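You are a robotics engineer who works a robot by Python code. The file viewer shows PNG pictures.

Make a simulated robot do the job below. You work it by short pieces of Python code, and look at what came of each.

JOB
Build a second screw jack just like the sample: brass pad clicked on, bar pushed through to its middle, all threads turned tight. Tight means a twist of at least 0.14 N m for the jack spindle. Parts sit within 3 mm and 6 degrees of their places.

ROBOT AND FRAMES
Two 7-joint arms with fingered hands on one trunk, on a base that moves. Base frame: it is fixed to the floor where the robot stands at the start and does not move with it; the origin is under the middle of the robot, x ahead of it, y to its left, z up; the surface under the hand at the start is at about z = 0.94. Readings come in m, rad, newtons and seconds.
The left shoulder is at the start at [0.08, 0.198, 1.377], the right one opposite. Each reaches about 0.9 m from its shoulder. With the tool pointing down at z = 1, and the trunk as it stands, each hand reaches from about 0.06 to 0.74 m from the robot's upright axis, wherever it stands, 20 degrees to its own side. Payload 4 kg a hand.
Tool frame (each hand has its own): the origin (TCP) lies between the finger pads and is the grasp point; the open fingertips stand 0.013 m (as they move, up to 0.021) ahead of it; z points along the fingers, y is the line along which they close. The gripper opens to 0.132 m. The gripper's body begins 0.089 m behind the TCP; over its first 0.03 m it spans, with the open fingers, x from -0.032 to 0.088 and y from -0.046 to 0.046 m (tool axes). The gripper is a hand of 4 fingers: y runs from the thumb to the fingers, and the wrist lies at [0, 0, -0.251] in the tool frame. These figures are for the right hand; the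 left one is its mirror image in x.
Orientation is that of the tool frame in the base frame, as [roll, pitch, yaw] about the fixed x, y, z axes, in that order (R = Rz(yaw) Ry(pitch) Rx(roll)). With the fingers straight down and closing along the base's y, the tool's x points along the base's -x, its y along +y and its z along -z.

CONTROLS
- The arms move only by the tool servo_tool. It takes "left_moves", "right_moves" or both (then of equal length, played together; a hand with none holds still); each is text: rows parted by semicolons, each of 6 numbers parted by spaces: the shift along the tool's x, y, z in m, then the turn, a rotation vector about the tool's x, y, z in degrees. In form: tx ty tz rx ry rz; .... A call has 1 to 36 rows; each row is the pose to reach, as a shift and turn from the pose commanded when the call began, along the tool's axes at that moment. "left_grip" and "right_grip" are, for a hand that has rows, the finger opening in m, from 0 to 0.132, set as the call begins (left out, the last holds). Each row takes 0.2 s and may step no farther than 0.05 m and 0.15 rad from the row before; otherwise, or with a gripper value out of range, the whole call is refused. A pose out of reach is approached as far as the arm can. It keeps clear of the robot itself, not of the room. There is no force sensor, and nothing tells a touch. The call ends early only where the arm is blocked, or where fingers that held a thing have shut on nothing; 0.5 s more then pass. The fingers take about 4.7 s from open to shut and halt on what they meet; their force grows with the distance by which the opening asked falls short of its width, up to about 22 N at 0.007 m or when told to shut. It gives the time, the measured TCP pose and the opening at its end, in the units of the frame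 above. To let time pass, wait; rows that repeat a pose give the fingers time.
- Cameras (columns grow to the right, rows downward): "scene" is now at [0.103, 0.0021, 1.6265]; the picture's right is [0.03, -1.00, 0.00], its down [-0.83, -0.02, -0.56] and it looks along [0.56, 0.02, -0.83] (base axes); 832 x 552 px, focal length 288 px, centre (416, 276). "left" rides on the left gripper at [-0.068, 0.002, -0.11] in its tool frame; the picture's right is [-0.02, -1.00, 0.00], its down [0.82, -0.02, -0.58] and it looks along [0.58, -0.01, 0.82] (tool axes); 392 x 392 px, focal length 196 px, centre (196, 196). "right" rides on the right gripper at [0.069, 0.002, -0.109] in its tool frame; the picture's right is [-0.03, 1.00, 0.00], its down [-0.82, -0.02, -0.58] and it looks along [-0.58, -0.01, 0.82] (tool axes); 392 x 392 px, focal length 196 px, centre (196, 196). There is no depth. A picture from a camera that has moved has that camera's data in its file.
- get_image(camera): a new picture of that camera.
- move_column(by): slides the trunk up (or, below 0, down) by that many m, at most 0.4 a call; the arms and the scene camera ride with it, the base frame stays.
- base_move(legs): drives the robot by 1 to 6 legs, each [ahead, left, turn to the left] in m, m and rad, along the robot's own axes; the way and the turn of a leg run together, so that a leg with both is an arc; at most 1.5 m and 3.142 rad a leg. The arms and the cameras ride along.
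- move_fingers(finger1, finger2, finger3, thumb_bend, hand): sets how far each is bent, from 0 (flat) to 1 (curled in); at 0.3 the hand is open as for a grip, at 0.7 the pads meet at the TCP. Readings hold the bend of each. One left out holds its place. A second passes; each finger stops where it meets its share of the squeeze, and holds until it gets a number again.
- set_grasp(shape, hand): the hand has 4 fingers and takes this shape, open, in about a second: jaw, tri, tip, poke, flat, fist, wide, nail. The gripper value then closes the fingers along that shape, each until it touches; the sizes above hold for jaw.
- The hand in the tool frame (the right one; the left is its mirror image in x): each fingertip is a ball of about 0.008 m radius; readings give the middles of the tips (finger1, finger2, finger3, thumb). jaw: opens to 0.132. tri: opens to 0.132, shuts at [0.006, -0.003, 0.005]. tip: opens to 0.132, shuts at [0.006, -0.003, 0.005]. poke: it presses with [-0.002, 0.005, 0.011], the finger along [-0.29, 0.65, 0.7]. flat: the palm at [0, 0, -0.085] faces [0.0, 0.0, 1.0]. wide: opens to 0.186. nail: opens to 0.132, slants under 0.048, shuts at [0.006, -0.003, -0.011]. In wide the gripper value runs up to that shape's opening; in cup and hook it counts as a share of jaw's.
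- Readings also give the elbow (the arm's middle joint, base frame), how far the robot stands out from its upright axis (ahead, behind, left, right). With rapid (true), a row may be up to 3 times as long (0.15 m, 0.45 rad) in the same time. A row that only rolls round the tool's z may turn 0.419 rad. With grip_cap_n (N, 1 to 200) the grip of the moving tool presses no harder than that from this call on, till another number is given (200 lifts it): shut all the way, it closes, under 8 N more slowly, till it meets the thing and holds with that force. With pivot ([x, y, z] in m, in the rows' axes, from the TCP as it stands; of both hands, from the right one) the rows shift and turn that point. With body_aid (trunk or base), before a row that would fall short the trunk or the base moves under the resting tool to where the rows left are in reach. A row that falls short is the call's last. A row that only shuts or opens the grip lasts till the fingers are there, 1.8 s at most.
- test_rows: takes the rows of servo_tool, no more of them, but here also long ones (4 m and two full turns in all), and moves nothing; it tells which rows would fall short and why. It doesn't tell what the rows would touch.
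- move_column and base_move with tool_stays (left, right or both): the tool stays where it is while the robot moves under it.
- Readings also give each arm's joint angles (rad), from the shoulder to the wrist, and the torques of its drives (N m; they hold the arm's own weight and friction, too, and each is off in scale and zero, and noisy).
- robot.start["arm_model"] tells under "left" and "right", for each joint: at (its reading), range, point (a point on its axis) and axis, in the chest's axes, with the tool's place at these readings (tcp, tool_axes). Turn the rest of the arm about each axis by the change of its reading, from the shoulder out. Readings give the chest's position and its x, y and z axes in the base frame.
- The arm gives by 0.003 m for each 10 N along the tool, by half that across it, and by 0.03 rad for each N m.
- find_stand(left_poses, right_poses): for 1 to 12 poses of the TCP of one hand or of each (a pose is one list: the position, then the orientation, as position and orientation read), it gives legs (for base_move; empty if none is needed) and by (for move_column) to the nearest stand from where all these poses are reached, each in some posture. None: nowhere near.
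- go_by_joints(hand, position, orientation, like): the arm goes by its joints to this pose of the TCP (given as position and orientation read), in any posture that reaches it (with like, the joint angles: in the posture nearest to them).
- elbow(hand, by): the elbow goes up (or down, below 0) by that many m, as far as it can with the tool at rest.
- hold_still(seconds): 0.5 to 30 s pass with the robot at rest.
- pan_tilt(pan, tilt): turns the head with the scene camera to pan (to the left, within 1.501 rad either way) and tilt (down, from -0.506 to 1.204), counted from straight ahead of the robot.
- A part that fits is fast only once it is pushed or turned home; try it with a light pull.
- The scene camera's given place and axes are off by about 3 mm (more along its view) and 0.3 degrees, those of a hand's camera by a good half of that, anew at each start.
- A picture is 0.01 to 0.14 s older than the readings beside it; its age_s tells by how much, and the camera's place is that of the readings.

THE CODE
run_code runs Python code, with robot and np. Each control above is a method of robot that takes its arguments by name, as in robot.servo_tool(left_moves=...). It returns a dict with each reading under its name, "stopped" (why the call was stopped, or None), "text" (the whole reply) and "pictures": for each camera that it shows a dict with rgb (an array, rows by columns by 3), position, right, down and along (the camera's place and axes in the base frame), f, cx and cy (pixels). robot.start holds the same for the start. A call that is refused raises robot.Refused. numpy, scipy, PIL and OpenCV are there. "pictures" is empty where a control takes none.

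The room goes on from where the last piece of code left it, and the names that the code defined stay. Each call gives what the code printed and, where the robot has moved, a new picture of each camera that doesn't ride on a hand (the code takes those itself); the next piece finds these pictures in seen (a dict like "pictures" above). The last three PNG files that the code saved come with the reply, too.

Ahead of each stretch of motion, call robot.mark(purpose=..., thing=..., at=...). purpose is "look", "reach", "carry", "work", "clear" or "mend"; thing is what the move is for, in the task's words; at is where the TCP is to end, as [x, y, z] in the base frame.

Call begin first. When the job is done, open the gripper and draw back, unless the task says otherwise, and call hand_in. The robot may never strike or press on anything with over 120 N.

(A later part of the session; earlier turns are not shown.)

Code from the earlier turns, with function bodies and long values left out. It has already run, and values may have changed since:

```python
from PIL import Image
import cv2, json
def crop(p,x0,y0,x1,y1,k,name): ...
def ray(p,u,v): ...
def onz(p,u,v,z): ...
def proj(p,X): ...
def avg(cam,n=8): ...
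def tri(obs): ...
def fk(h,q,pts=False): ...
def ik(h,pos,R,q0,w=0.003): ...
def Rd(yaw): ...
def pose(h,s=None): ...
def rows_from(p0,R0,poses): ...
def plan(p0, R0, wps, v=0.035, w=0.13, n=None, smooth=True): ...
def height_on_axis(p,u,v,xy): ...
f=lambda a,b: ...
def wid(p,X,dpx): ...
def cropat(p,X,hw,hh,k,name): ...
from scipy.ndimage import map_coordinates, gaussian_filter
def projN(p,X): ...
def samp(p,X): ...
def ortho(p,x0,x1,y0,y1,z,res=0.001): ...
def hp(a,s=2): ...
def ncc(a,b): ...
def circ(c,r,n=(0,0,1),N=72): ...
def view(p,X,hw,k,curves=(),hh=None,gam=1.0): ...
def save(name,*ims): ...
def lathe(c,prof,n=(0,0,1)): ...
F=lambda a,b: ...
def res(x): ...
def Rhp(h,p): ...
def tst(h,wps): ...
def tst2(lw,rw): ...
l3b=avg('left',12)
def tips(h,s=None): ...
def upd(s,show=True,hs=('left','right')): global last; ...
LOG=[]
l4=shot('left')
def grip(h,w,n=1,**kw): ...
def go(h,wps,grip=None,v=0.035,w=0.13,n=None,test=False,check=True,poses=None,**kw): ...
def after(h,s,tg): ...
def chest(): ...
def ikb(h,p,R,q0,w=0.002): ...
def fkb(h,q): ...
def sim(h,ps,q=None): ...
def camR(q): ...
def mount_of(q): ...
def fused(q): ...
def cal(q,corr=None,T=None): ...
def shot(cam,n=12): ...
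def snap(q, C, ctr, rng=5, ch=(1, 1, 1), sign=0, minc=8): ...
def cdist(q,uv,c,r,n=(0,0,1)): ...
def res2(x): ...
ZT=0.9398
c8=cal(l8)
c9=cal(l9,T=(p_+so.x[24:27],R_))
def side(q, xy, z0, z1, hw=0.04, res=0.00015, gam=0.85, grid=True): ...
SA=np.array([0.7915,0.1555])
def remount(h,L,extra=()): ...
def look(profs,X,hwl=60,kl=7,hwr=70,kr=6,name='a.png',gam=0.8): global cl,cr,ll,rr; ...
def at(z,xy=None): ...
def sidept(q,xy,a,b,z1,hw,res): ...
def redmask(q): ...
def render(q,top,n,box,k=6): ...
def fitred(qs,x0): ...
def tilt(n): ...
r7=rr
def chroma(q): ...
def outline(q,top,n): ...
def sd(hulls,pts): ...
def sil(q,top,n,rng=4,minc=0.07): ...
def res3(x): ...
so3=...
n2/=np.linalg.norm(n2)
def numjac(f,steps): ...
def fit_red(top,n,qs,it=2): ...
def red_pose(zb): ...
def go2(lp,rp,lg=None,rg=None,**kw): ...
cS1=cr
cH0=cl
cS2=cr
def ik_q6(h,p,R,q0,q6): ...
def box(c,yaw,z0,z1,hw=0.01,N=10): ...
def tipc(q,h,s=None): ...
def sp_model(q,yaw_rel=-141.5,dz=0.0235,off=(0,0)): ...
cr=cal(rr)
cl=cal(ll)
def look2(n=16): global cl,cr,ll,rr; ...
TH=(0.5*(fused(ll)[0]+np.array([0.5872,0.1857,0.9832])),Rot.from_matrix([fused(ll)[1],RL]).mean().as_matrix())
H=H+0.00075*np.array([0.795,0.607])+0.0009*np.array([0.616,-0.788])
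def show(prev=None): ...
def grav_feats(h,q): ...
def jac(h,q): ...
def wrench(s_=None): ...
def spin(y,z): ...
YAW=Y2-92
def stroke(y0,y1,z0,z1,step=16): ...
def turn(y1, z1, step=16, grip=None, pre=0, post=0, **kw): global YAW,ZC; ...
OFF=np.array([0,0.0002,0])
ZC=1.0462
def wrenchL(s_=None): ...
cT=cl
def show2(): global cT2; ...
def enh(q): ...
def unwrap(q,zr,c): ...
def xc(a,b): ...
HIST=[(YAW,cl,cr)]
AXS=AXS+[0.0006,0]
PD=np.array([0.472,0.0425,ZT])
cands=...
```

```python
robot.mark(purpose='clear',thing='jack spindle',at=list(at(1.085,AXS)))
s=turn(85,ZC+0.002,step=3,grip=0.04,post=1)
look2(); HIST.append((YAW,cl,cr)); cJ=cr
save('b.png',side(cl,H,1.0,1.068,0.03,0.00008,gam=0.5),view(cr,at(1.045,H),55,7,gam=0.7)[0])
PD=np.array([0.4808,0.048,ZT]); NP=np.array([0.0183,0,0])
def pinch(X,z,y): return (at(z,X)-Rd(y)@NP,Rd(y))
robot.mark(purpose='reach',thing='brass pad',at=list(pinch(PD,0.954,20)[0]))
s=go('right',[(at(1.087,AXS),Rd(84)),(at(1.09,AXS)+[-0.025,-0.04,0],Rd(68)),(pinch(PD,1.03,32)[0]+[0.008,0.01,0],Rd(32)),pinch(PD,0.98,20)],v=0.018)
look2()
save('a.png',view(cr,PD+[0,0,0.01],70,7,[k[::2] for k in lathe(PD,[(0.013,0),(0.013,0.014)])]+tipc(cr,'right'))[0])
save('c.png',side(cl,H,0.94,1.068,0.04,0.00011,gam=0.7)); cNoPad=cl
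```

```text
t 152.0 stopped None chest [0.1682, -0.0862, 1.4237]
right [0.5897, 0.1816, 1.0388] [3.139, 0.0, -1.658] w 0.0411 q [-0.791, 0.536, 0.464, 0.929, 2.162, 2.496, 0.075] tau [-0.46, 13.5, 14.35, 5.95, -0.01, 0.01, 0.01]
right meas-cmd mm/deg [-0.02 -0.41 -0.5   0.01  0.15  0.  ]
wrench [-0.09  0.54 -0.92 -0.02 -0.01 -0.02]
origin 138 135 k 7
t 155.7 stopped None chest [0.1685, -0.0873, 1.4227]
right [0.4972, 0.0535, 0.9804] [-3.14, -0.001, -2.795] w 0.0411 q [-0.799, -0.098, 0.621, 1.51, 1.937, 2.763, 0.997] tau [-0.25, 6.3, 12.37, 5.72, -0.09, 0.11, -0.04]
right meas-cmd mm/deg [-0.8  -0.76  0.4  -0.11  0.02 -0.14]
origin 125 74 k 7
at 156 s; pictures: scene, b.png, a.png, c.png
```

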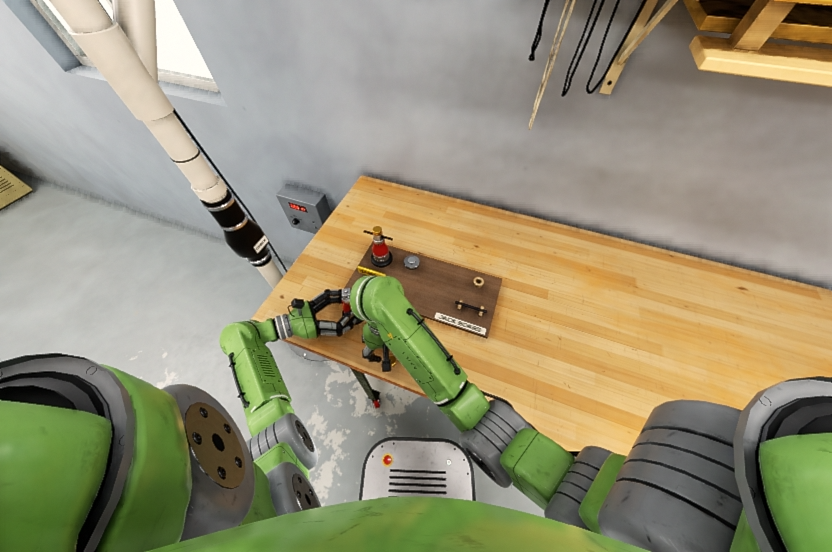

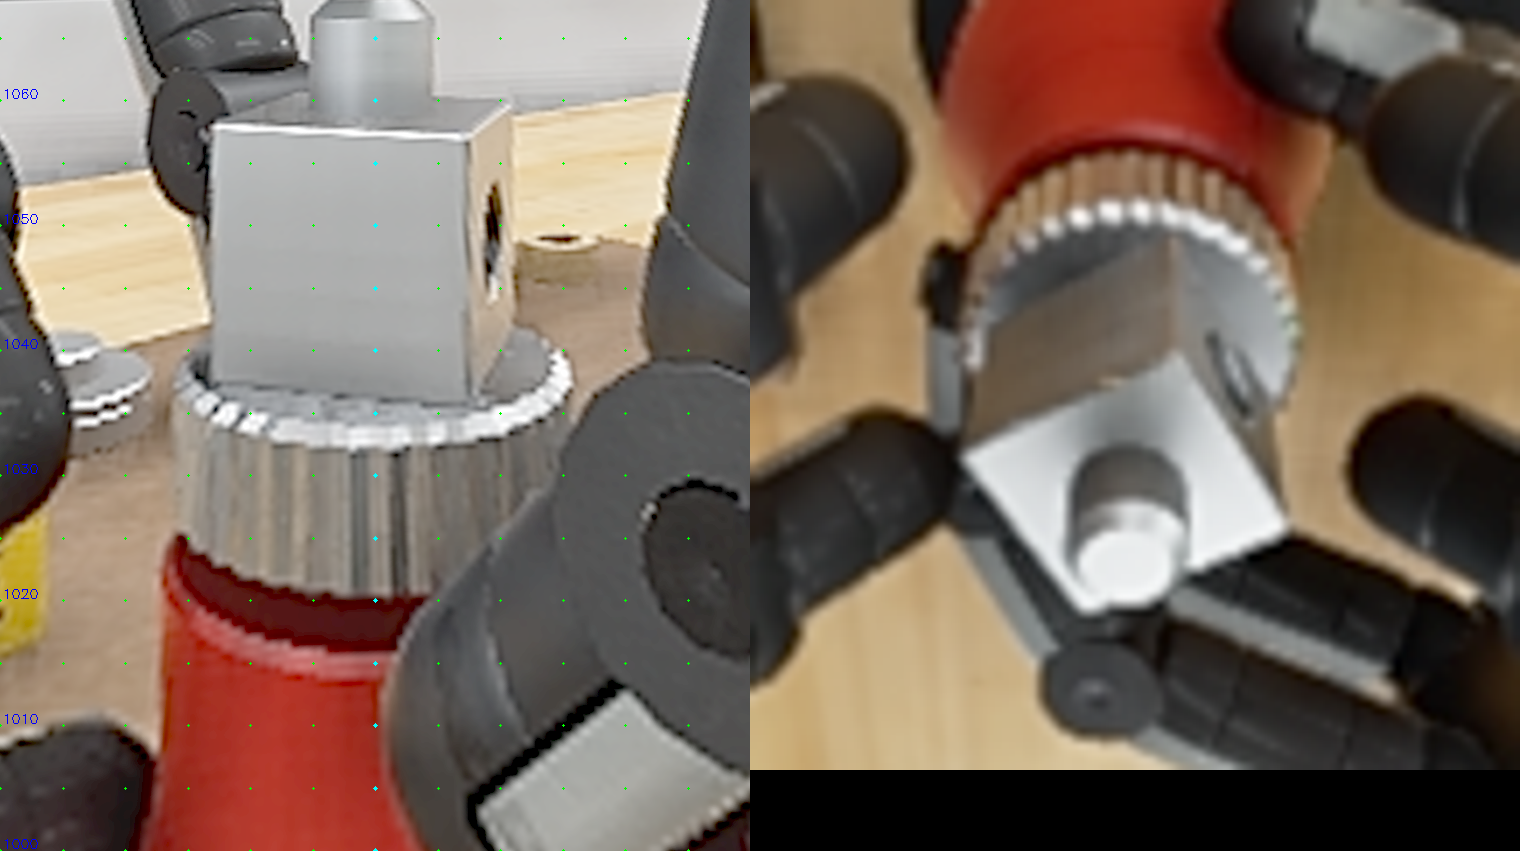

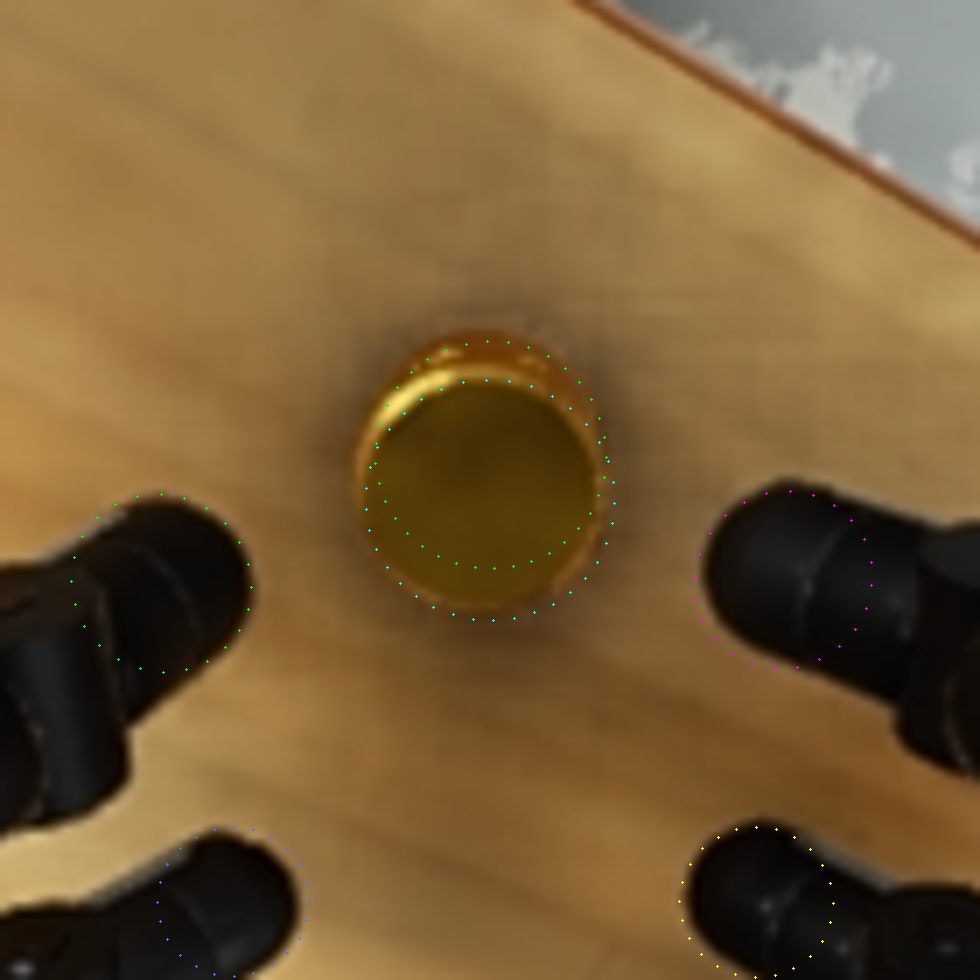

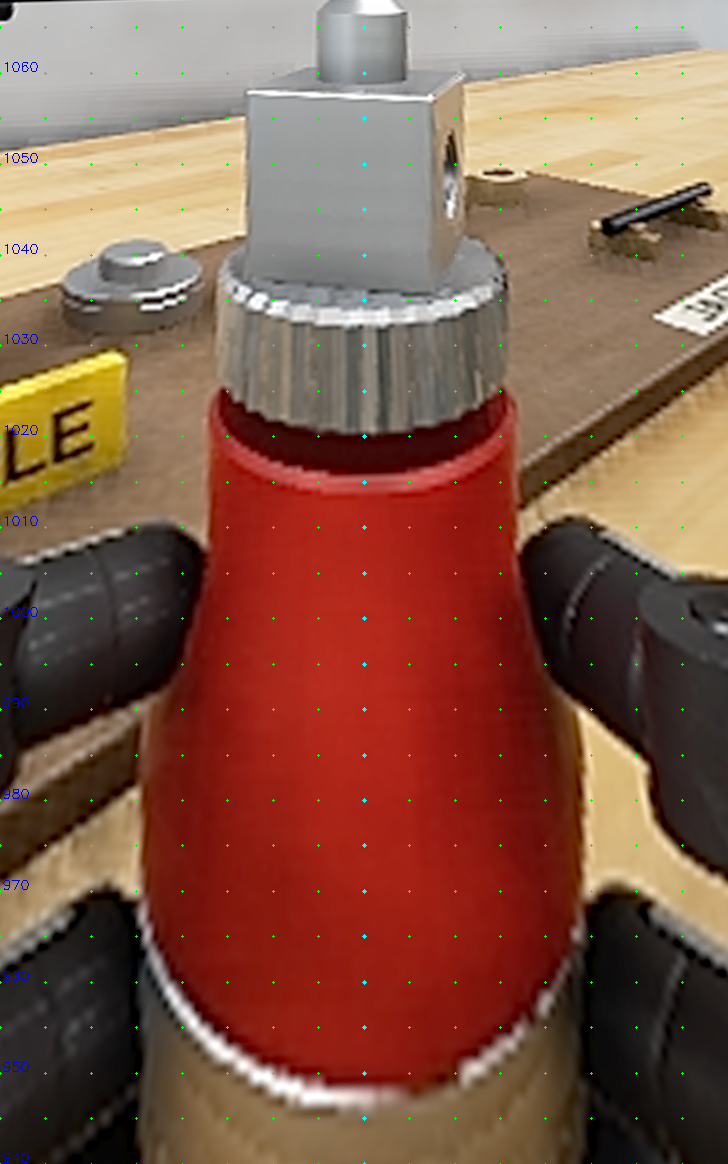

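```python
def profile(q,u0,u1,z0=1.010,z1=1.036,res=0.00002):
    d=H-q['position'][:2]; d/=np.linalg.norm(d); e=np.array([d[1],-d[0],0]); D=np.linalg.norm(H-q['position'][:2])
    zs=np.arange(z1,z0,-res); us=np.linspace(u0,u1,25); r=0.016
    base=np.array([H[0],H[1],0])+us[:,None]*e-np.sqrt(r*r-(us+0.0003)**2)[:,None]*np.r_[d,0]
    G=base[None]+zs[:,None,None]*np.array([0,0,1.]); return zs,samp(q,G).mean(1)
import matplotlib; matplotlib.use('Agg'); import matplotlib.pyplot as plt
plt.figure(figsize=(13,7))
for nm,q,u in [('stroke5 end',cT,(-0.004,0.001)),('backed off',HIST[2][1],(-0.004,0.004)),('released',HIST[4][1],(-0.005,0.001)),('now',cNoPad,(-0.004,0.004))]:
    zs,v=profile(q,*u,1.020,1.043); plt.subplot(211); plt.plot(zs*1000,v[:,0],label=nm); plt.subplot(212); plt.plot(zs*1000,v[:,1],label=nm)
for i in (211,212): plt.subplot(i); plt.legend(); plt.xticks(np.arange(1020,1044)); plt.grid()
plt.tight_layout(); plt.savefig('a.png'); plt.close()
```

```text
Traceback (most recent call last):
  File "code79", line 7, in <module>
    import matplotlib; matplotlib.use('Agg'); import matplotlib.pyplot as plt
    ^^^^^^^^^^^^^^^^^
ModuleNotFoundError: No module named 'matplotlib'
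at 156 s; pictures: none, as the robot has not moved
```

```python
def strip(q,z0=1.020,z1=1.043,res=0.000025):
    d=H-q['position'][:2]; d/=np.linalg.norm(d); e=np.array([d[1],-d[0],0])
    zs=np.arange(z1,z0,-res); us=np.linspace(-0.011,0.011,280); r=0.016
    base=np.array([H[0],H[1],0])+us[:,None]*e-np.sqrt(r*r-(us+0.0003)**2)[:,None]*np.r_[d,0]
    im=samp(q,base[None]+zs[:,None,None]*np.array([0,0,1.])); im=(255*(im/255)**0.55).astype(np.uint8).copy()
    for z in np.arange(z0,z1,0.001): cv2.line(im,(0,int((z1-z)/res)),(12,int((z1-z)/res)),(0,255,0),1)
    return im
L=[('stroke5 end',cT,(-0.004,0.001)),('backed off',HIST[2][1],(-0.004,0.004)),('retight',HIST[3][1],(0.006,0.010)),('released',HIST[4][1],(-0.005,0.001)),('now',cNoPad,(-0.004,0.004))]
save('a.png',*[strip(q) for _,q,_ in L])
for nm,q,u in L:
    zs,v=profile(q,*u,1.020,1.043); g=gaussian_filter(v[:,1],8,order=1); r_=gaussian_filter(v[:,0],8,order=1)
    pick=lambda a,lo,hi:zs[(zs>lo)&(zs<hi)][np.argmax(a[(zs>lo)&(zs<hi)])]*1000
    k=pick(-g,1.027,1.031); b=pick(r_,1.0235,1.027); print(nm,round(k,2),round(b,2),'band',round(k-b,2))
```

```text
stroke5 end 1027.88 1023.98 band 3.9
backed off 1028.92 1024.78 band 4.14
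retight 1029.2 1025.36 band 3.84
released 1029.02 1025.08 band 3.94
now 1028.98 1025.06 band 3.92
at 156 s; pictures: a.png
```

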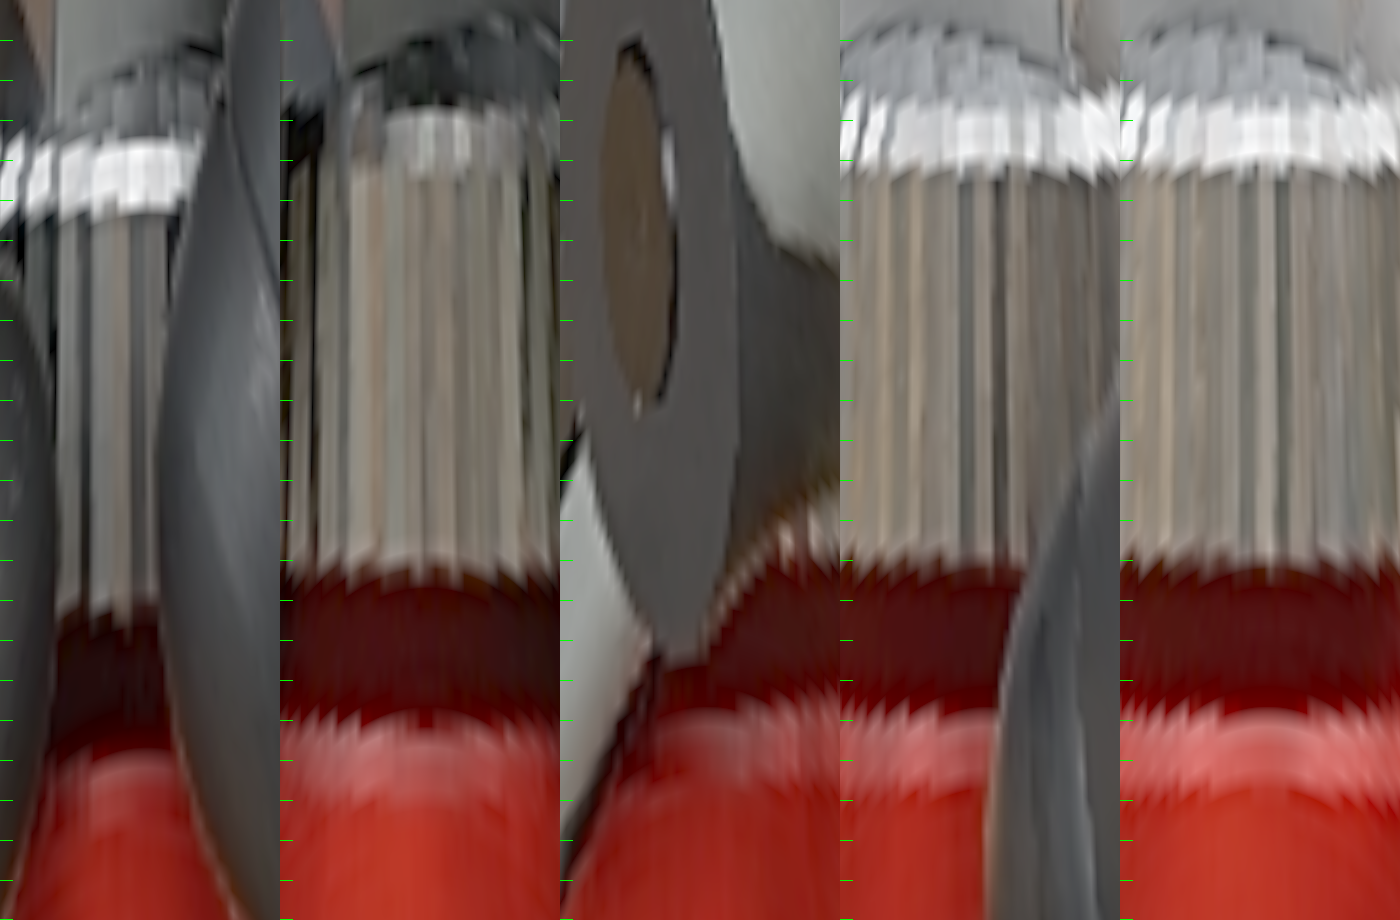

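```python
c7=cal(r7); x=so3.x
im1,_=view(c7,x[:3],22,18,gam=0.33)
im2,_=view(c7,x[:3],22,18,[circ(x[:3]-d*n2,0.0085,n2)[::2] for d in (0,0.0095,0.014)],gam=0.33)
save('a.png',im1,im2)
save('b.png',side(cNoPad,SA-[0.004,-0.002],1.02,1.062,0.025,0.00007,gam=0.7),side(c8,SA-[0.004,-0.002],1.02,1.062,0.025,0.00007,gam=0.7))
```

```text
origin 174 145 k 18
origin 174 145 k 18
at 156 s; pictures: a.png, b.png
```

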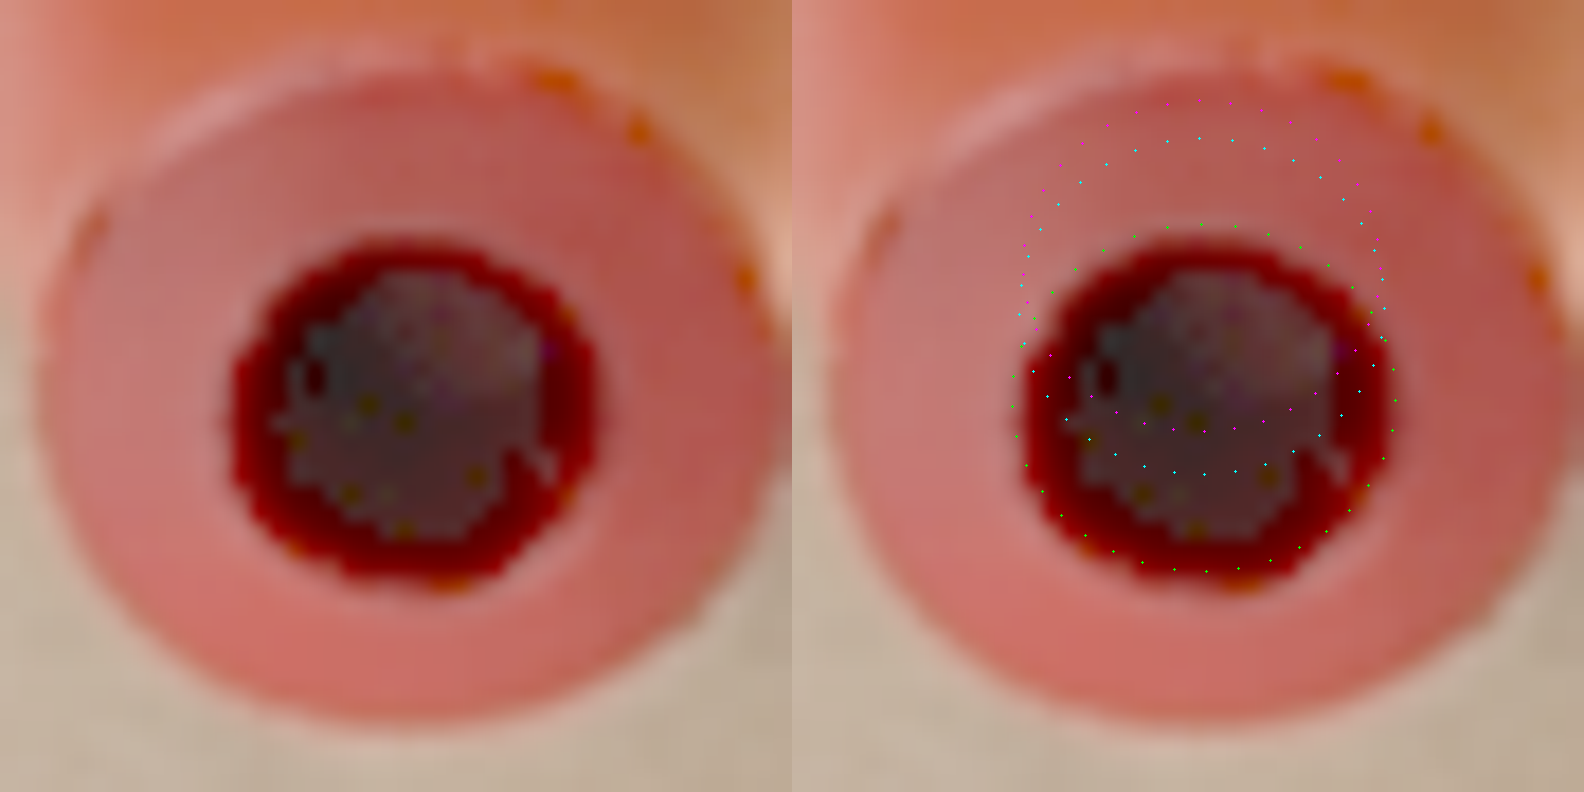

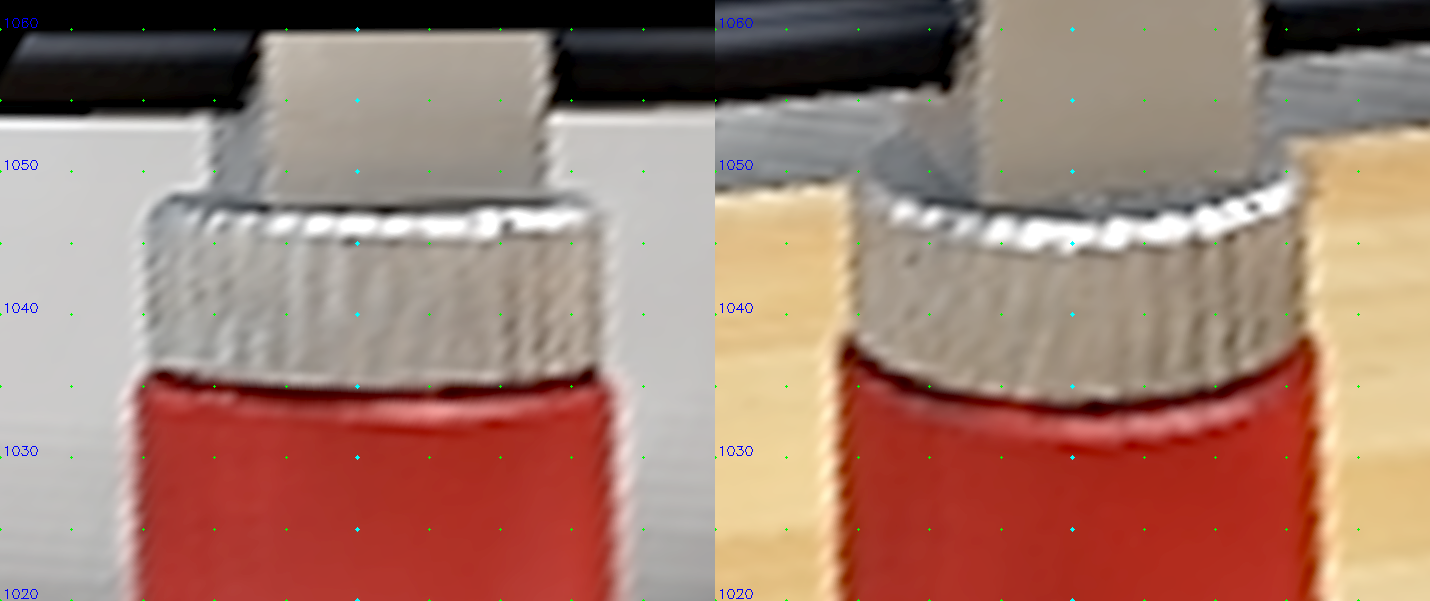

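```python
PD=PD+Rd(20)@np.array([0.0012,-0.001,0])
s=go('right',[pinch(PD,0.966,20),pinch(PD,0.9537,20)],v=0.008,grip=0.034)
s=grip('right',0.013)
look2()
def pad_model(q,x=0.0183,y=0,zb=0.0139):
    p,R=q['tcp']; return lathe(p+R@np.array([x,y,zb]),[(0.013,0),(0.013,0.013),(0.012,0.014)],-R[:,2])
save('a.png',view(cr,PD+[0,0,0.01],60,7,[k[::2] for k in pad_model(cr)]+tipc(cr,'right'),gam=0.7)[0],side(cl,PD,0.92,1.0,0.03,0.0001))
```

```text
t 157.2 stopped None chest [0.1683, -0.0874, 1.4229]
right [0.4984, 0.0534, 0.9547] [-3.14, 0.0, -2.795] w 0.035 q [-0.799, -0.075, 0.529, 1.518, 2.082, 2.594, 1.141] tau [-0.76, 6.13, 10.74, 5.68, 0.02, -0.07, 0.02]
right meas-cmd mm/deg [ 1.19  0.49  1.   -0.09 -0.03 -0.14]
t 158.3 stopped None chest [0.1685, -0.0872, 1.4228]
right [0.4972, 0.0536, 0.954] [-3.14, -0.001, -2.795] w 0.0218 q [-0.799, -0.077, 0.527, 1.52, 2.082, 2.594, 1.141] tau [-0.47, 6.84, 12.36, 6.37, -0.05, 0.02, 0.01]
[[0.0186, 0.0182, 0.0034], [-0.0175, 0.0048, -0.0003], [-0.0177, -0.0052, 0.0005], [0.0188, -0.0185, 0.0034]] [0.65, 0.73, 0.73, 0.63]
origin 133 98 k 7
at 158 s; pictures: scene, a.png
```

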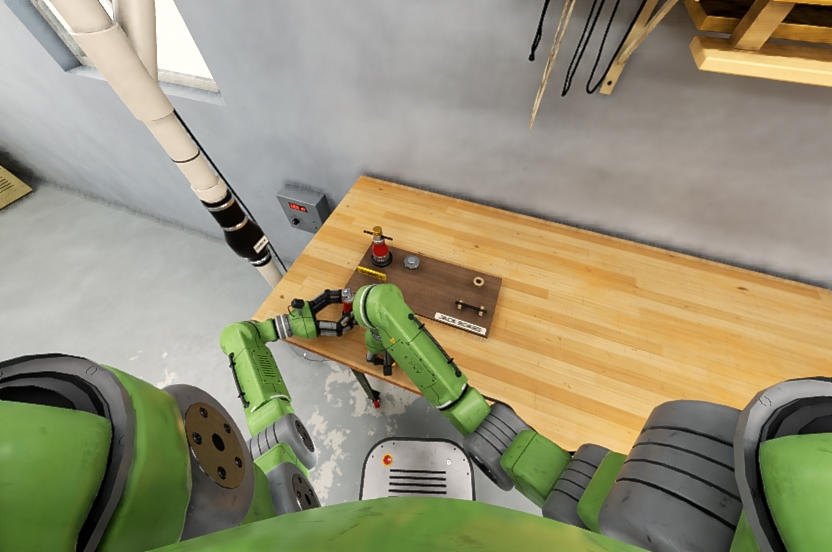

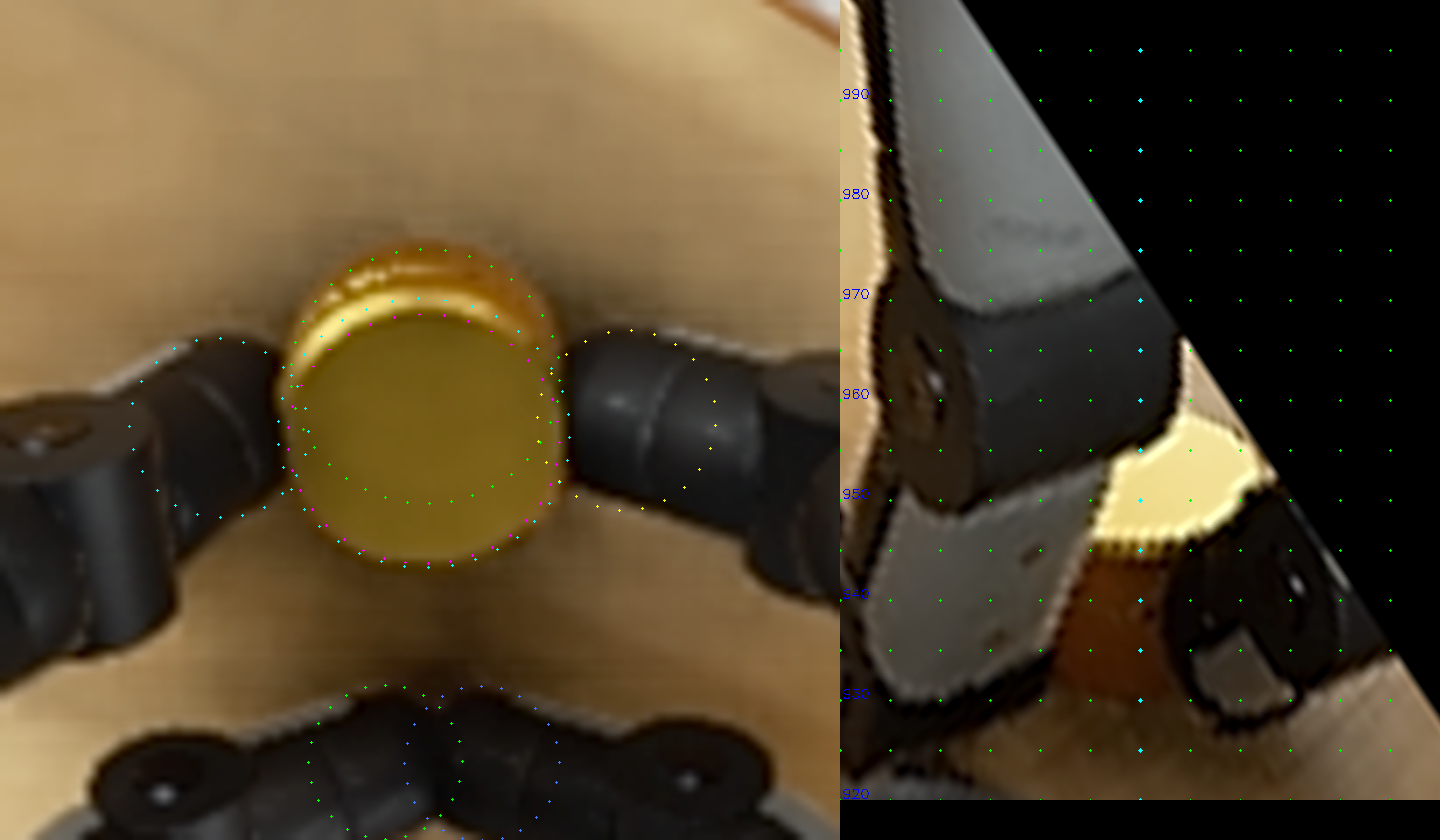

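```python
import inspect
print(NP, AXS, H, OFF, TH)
look2()
sc=avg('scene')
Image.fromarray(sc['rgb']).save('sc.png')
a=np.array(Image.fromarray(cr['rgb']).resize((784,784),Image.BICUBIC)); b=np.array(Image.fromarray(cl['rgb']).resize((784,784),Image.BICUBIC))
save('hands.png',a,b)
```

```text
[0.0183 0.     0.    ] [0.58991687 0.18199181] [0.59015065 0.18104605] [0.     0.0002 0.    ] (array([0.5870558 , 0.18556496, 0.98351839]), array([[-0.12813644,  0.78881052,  0.60113144],
       [ 0.16200537,  0.61463453, -0.77199654],
       [-0.97843513, -0.00153437, -0.20654862]]))
at 158 s; pictures: sc.png, hands.png
```

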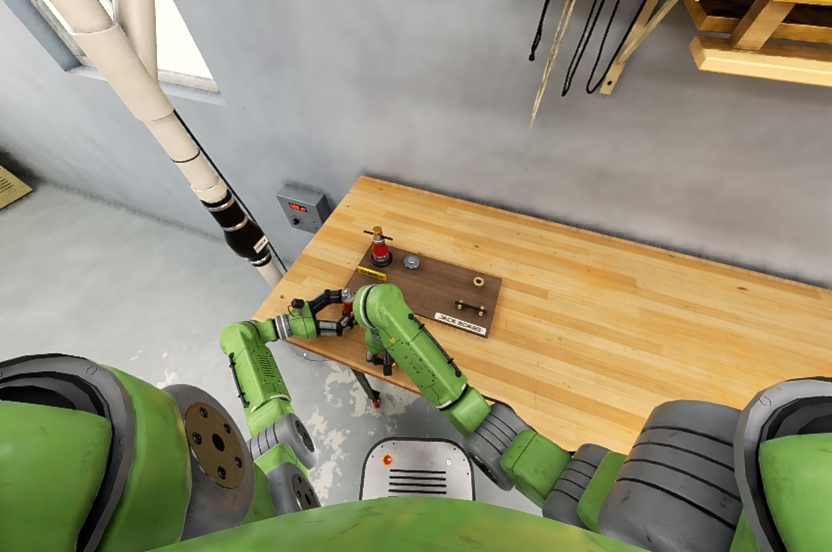

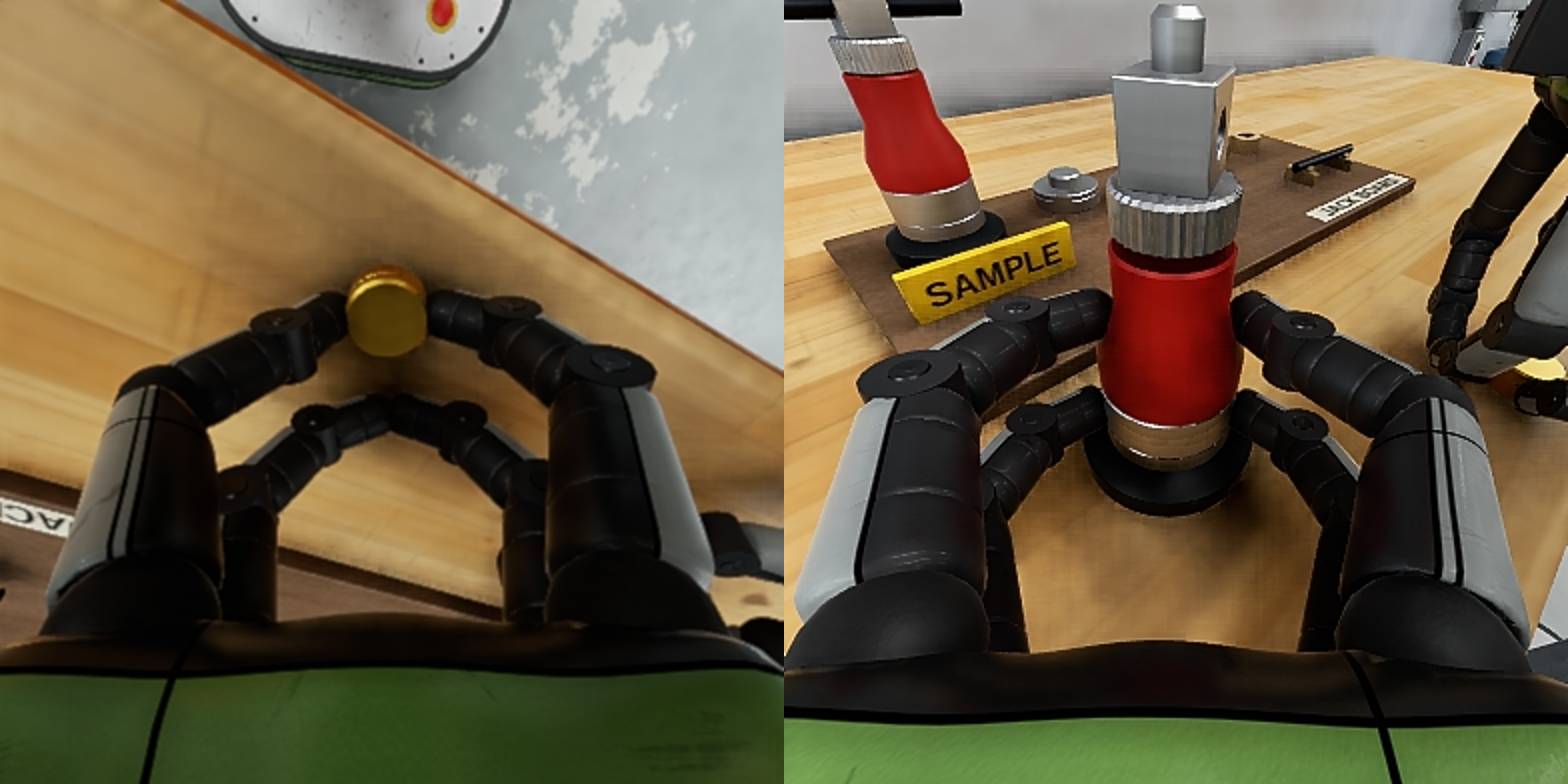

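```python
L=[]
for k,v in list(globals().items()):
    if isinstance(v,dict) and 'rgb' in v:
        L.append((v.get('state',{}).get('t',-1),k,v.get('cam'),np.round(v['position'],3).tolist()))
for x in sorted(L,key=lambda x:x[0]): print(x)
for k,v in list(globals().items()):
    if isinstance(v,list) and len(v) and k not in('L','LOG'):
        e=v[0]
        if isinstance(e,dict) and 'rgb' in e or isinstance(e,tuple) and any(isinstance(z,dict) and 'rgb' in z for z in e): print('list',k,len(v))
for s in LOG:
    if s['t']>55: print(s['t'],s['right_position'],round(s['right_joint angles'][6],2),s['right_width'],s['right_joint torques'][6],wrench(s)[:3])
```

```text
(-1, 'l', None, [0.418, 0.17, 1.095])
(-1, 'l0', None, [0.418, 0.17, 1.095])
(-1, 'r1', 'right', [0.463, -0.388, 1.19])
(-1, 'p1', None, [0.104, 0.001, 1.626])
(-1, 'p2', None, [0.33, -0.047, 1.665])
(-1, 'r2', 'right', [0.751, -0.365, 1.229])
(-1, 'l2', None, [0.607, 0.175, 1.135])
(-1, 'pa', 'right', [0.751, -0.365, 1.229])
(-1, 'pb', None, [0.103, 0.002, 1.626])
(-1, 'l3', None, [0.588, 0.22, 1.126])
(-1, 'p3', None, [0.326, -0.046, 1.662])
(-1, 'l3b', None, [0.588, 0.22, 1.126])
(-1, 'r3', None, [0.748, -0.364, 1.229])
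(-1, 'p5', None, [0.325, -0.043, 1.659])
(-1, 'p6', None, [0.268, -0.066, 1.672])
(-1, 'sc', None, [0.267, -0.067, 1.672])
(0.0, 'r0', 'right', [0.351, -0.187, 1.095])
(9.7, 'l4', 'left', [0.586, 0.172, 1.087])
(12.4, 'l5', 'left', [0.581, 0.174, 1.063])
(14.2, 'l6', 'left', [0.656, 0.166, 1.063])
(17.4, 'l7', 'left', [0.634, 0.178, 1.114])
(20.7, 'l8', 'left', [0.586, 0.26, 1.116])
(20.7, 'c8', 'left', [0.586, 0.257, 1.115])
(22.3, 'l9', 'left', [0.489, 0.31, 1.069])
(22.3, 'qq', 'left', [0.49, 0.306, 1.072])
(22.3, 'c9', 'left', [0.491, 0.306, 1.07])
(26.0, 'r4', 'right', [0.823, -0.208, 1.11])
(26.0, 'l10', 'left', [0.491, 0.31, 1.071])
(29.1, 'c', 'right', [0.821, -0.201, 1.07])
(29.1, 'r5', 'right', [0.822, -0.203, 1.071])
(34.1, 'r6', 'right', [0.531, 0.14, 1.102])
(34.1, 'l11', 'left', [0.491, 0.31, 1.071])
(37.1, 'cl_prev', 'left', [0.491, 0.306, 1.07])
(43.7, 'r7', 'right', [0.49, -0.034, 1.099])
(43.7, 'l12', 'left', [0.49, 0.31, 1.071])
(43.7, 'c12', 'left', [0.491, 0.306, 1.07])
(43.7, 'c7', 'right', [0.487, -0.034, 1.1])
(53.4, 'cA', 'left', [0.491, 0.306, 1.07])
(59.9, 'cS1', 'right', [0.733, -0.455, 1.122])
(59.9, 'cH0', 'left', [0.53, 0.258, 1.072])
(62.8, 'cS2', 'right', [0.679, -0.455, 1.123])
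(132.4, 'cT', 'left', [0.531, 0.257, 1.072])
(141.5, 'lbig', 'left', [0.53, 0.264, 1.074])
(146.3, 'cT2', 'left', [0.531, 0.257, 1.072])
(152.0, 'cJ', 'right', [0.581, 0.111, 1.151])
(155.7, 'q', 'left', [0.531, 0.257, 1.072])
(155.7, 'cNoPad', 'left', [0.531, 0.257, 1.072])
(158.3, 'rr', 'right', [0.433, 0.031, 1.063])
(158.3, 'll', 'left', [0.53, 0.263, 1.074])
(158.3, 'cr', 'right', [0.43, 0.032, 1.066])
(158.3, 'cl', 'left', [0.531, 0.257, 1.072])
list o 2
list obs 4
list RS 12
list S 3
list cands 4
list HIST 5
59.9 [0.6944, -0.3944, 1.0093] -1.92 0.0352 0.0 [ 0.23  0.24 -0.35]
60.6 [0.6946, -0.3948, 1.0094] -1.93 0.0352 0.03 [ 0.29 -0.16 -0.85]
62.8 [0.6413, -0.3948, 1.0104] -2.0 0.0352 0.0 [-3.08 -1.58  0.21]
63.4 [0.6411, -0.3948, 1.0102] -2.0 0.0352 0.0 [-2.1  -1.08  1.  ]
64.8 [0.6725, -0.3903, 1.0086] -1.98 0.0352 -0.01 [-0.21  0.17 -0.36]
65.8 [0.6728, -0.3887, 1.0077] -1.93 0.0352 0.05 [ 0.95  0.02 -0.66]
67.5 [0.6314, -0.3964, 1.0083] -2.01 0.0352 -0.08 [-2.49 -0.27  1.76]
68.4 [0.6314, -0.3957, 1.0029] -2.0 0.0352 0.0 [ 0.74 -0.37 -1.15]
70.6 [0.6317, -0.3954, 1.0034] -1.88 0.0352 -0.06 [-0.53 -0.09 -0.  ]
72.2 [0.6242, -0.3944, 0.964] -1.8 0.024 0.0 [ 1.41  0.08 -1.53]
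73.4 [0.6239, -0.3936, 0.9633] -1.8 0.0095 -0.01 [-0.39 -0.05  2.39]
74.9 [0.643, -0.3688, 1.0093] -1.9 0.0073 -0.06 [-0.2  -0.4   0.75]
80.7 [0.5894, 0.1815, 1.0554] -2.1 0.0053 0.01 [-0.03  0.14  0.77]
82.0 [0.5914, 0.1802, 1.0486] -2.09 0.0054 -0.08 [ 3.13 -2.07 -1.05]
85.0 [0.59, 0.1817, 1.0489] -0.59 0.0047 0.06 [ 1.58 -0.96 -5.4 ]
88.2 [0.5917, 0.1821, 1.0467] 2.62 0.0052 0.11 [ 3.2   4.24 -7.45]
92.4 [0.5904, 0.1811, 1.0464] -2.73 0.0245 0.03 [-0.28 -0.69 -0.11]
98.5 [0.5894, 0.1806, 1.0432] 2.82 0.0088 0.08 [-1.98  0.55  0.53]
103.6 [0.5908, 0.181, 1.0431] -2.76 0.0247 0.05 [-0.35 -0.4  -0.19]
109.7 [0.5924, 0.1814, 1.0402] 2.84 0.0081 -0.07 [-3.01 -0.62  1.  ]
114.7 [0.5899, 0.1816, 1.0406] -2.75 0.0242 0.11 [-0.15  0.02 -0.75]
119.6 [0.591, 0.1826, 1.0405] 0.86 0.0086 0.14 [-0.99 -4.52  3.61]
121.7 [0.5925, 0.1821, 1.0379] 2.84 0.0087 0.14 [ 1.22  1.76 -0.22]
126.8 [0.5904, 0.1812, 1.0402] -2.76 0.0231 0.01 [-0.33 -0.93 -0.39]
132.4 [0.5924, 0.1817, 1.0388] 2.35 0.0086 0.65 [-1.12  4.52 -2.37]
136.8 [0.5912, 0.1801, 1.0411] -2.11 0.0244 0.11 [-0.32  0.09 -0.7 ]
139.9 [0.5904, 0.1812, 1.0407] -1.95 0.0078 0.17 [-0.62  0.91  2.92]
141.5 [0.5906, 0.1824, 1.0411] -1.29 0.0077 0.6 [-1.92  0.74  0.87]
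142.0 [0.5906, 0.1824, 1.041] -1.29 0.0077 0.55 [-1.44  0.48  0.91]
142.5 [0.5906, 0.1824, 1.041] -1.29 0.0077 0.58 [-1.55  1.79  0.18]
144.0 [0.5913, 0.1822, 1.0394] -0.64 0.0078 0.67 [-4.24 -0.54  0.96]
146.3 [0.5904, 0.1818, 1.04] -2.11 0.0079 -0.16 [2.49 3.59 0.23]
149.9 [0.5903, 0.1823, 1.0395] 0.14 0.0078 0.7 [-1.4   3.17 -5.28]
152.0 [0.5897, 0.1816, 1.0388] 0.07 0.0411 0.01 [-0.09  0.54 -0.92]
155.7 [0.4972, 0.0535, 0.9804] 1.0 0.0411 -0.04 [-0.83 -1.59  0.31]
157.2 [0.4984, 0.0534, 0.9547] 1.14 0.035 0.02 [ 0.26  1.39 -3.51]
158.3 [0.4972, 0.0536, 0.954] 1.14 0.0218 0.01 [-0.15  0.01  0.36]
at 158 s; pictures: none, as the robot has not moved
```

```python
print([type(h) for h in HIST])
ims=[]
for h in HIST:
    qh=h if isinstance(h,dict) else [z for z in h if isinstance(z,dict)][0]
    print(qh['state']['t'])
    ims.append(side(qh,H,1.01,1.072,0.022,0.00014,0.7))
ims.append(side(cl,H,1.01,1.072,0.022,0.00014,0.7))
save('hist.png',*ims)
a,_=view(cl,[0.79,0.155,1.04],40,10,gam=0.8)
b,_=view(cl,[*H,1.03],40,10,gam=0.8)
save('cmp.png',a,b)
a=np.array(Image.fromarray(cS2['rgb']).resize((784,784),Image.BICUBIC));b=np.array(Image.fromarray(cS1['rgb']).resize((784,784),Image.BICUBIC))
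save('sp.png',a,b)
```

```text
[<class 'tuple'>, <class 'tuple'>, <class 'tuple'>, <class 'tuple'>, <class 'tuple'>]
142.5
144.0
146.3
149.9
152.0
origin 6 0 k 10
origin 155 70 k 10
at 158 s; pictures: hist.png, cmp.png, sp.png
```

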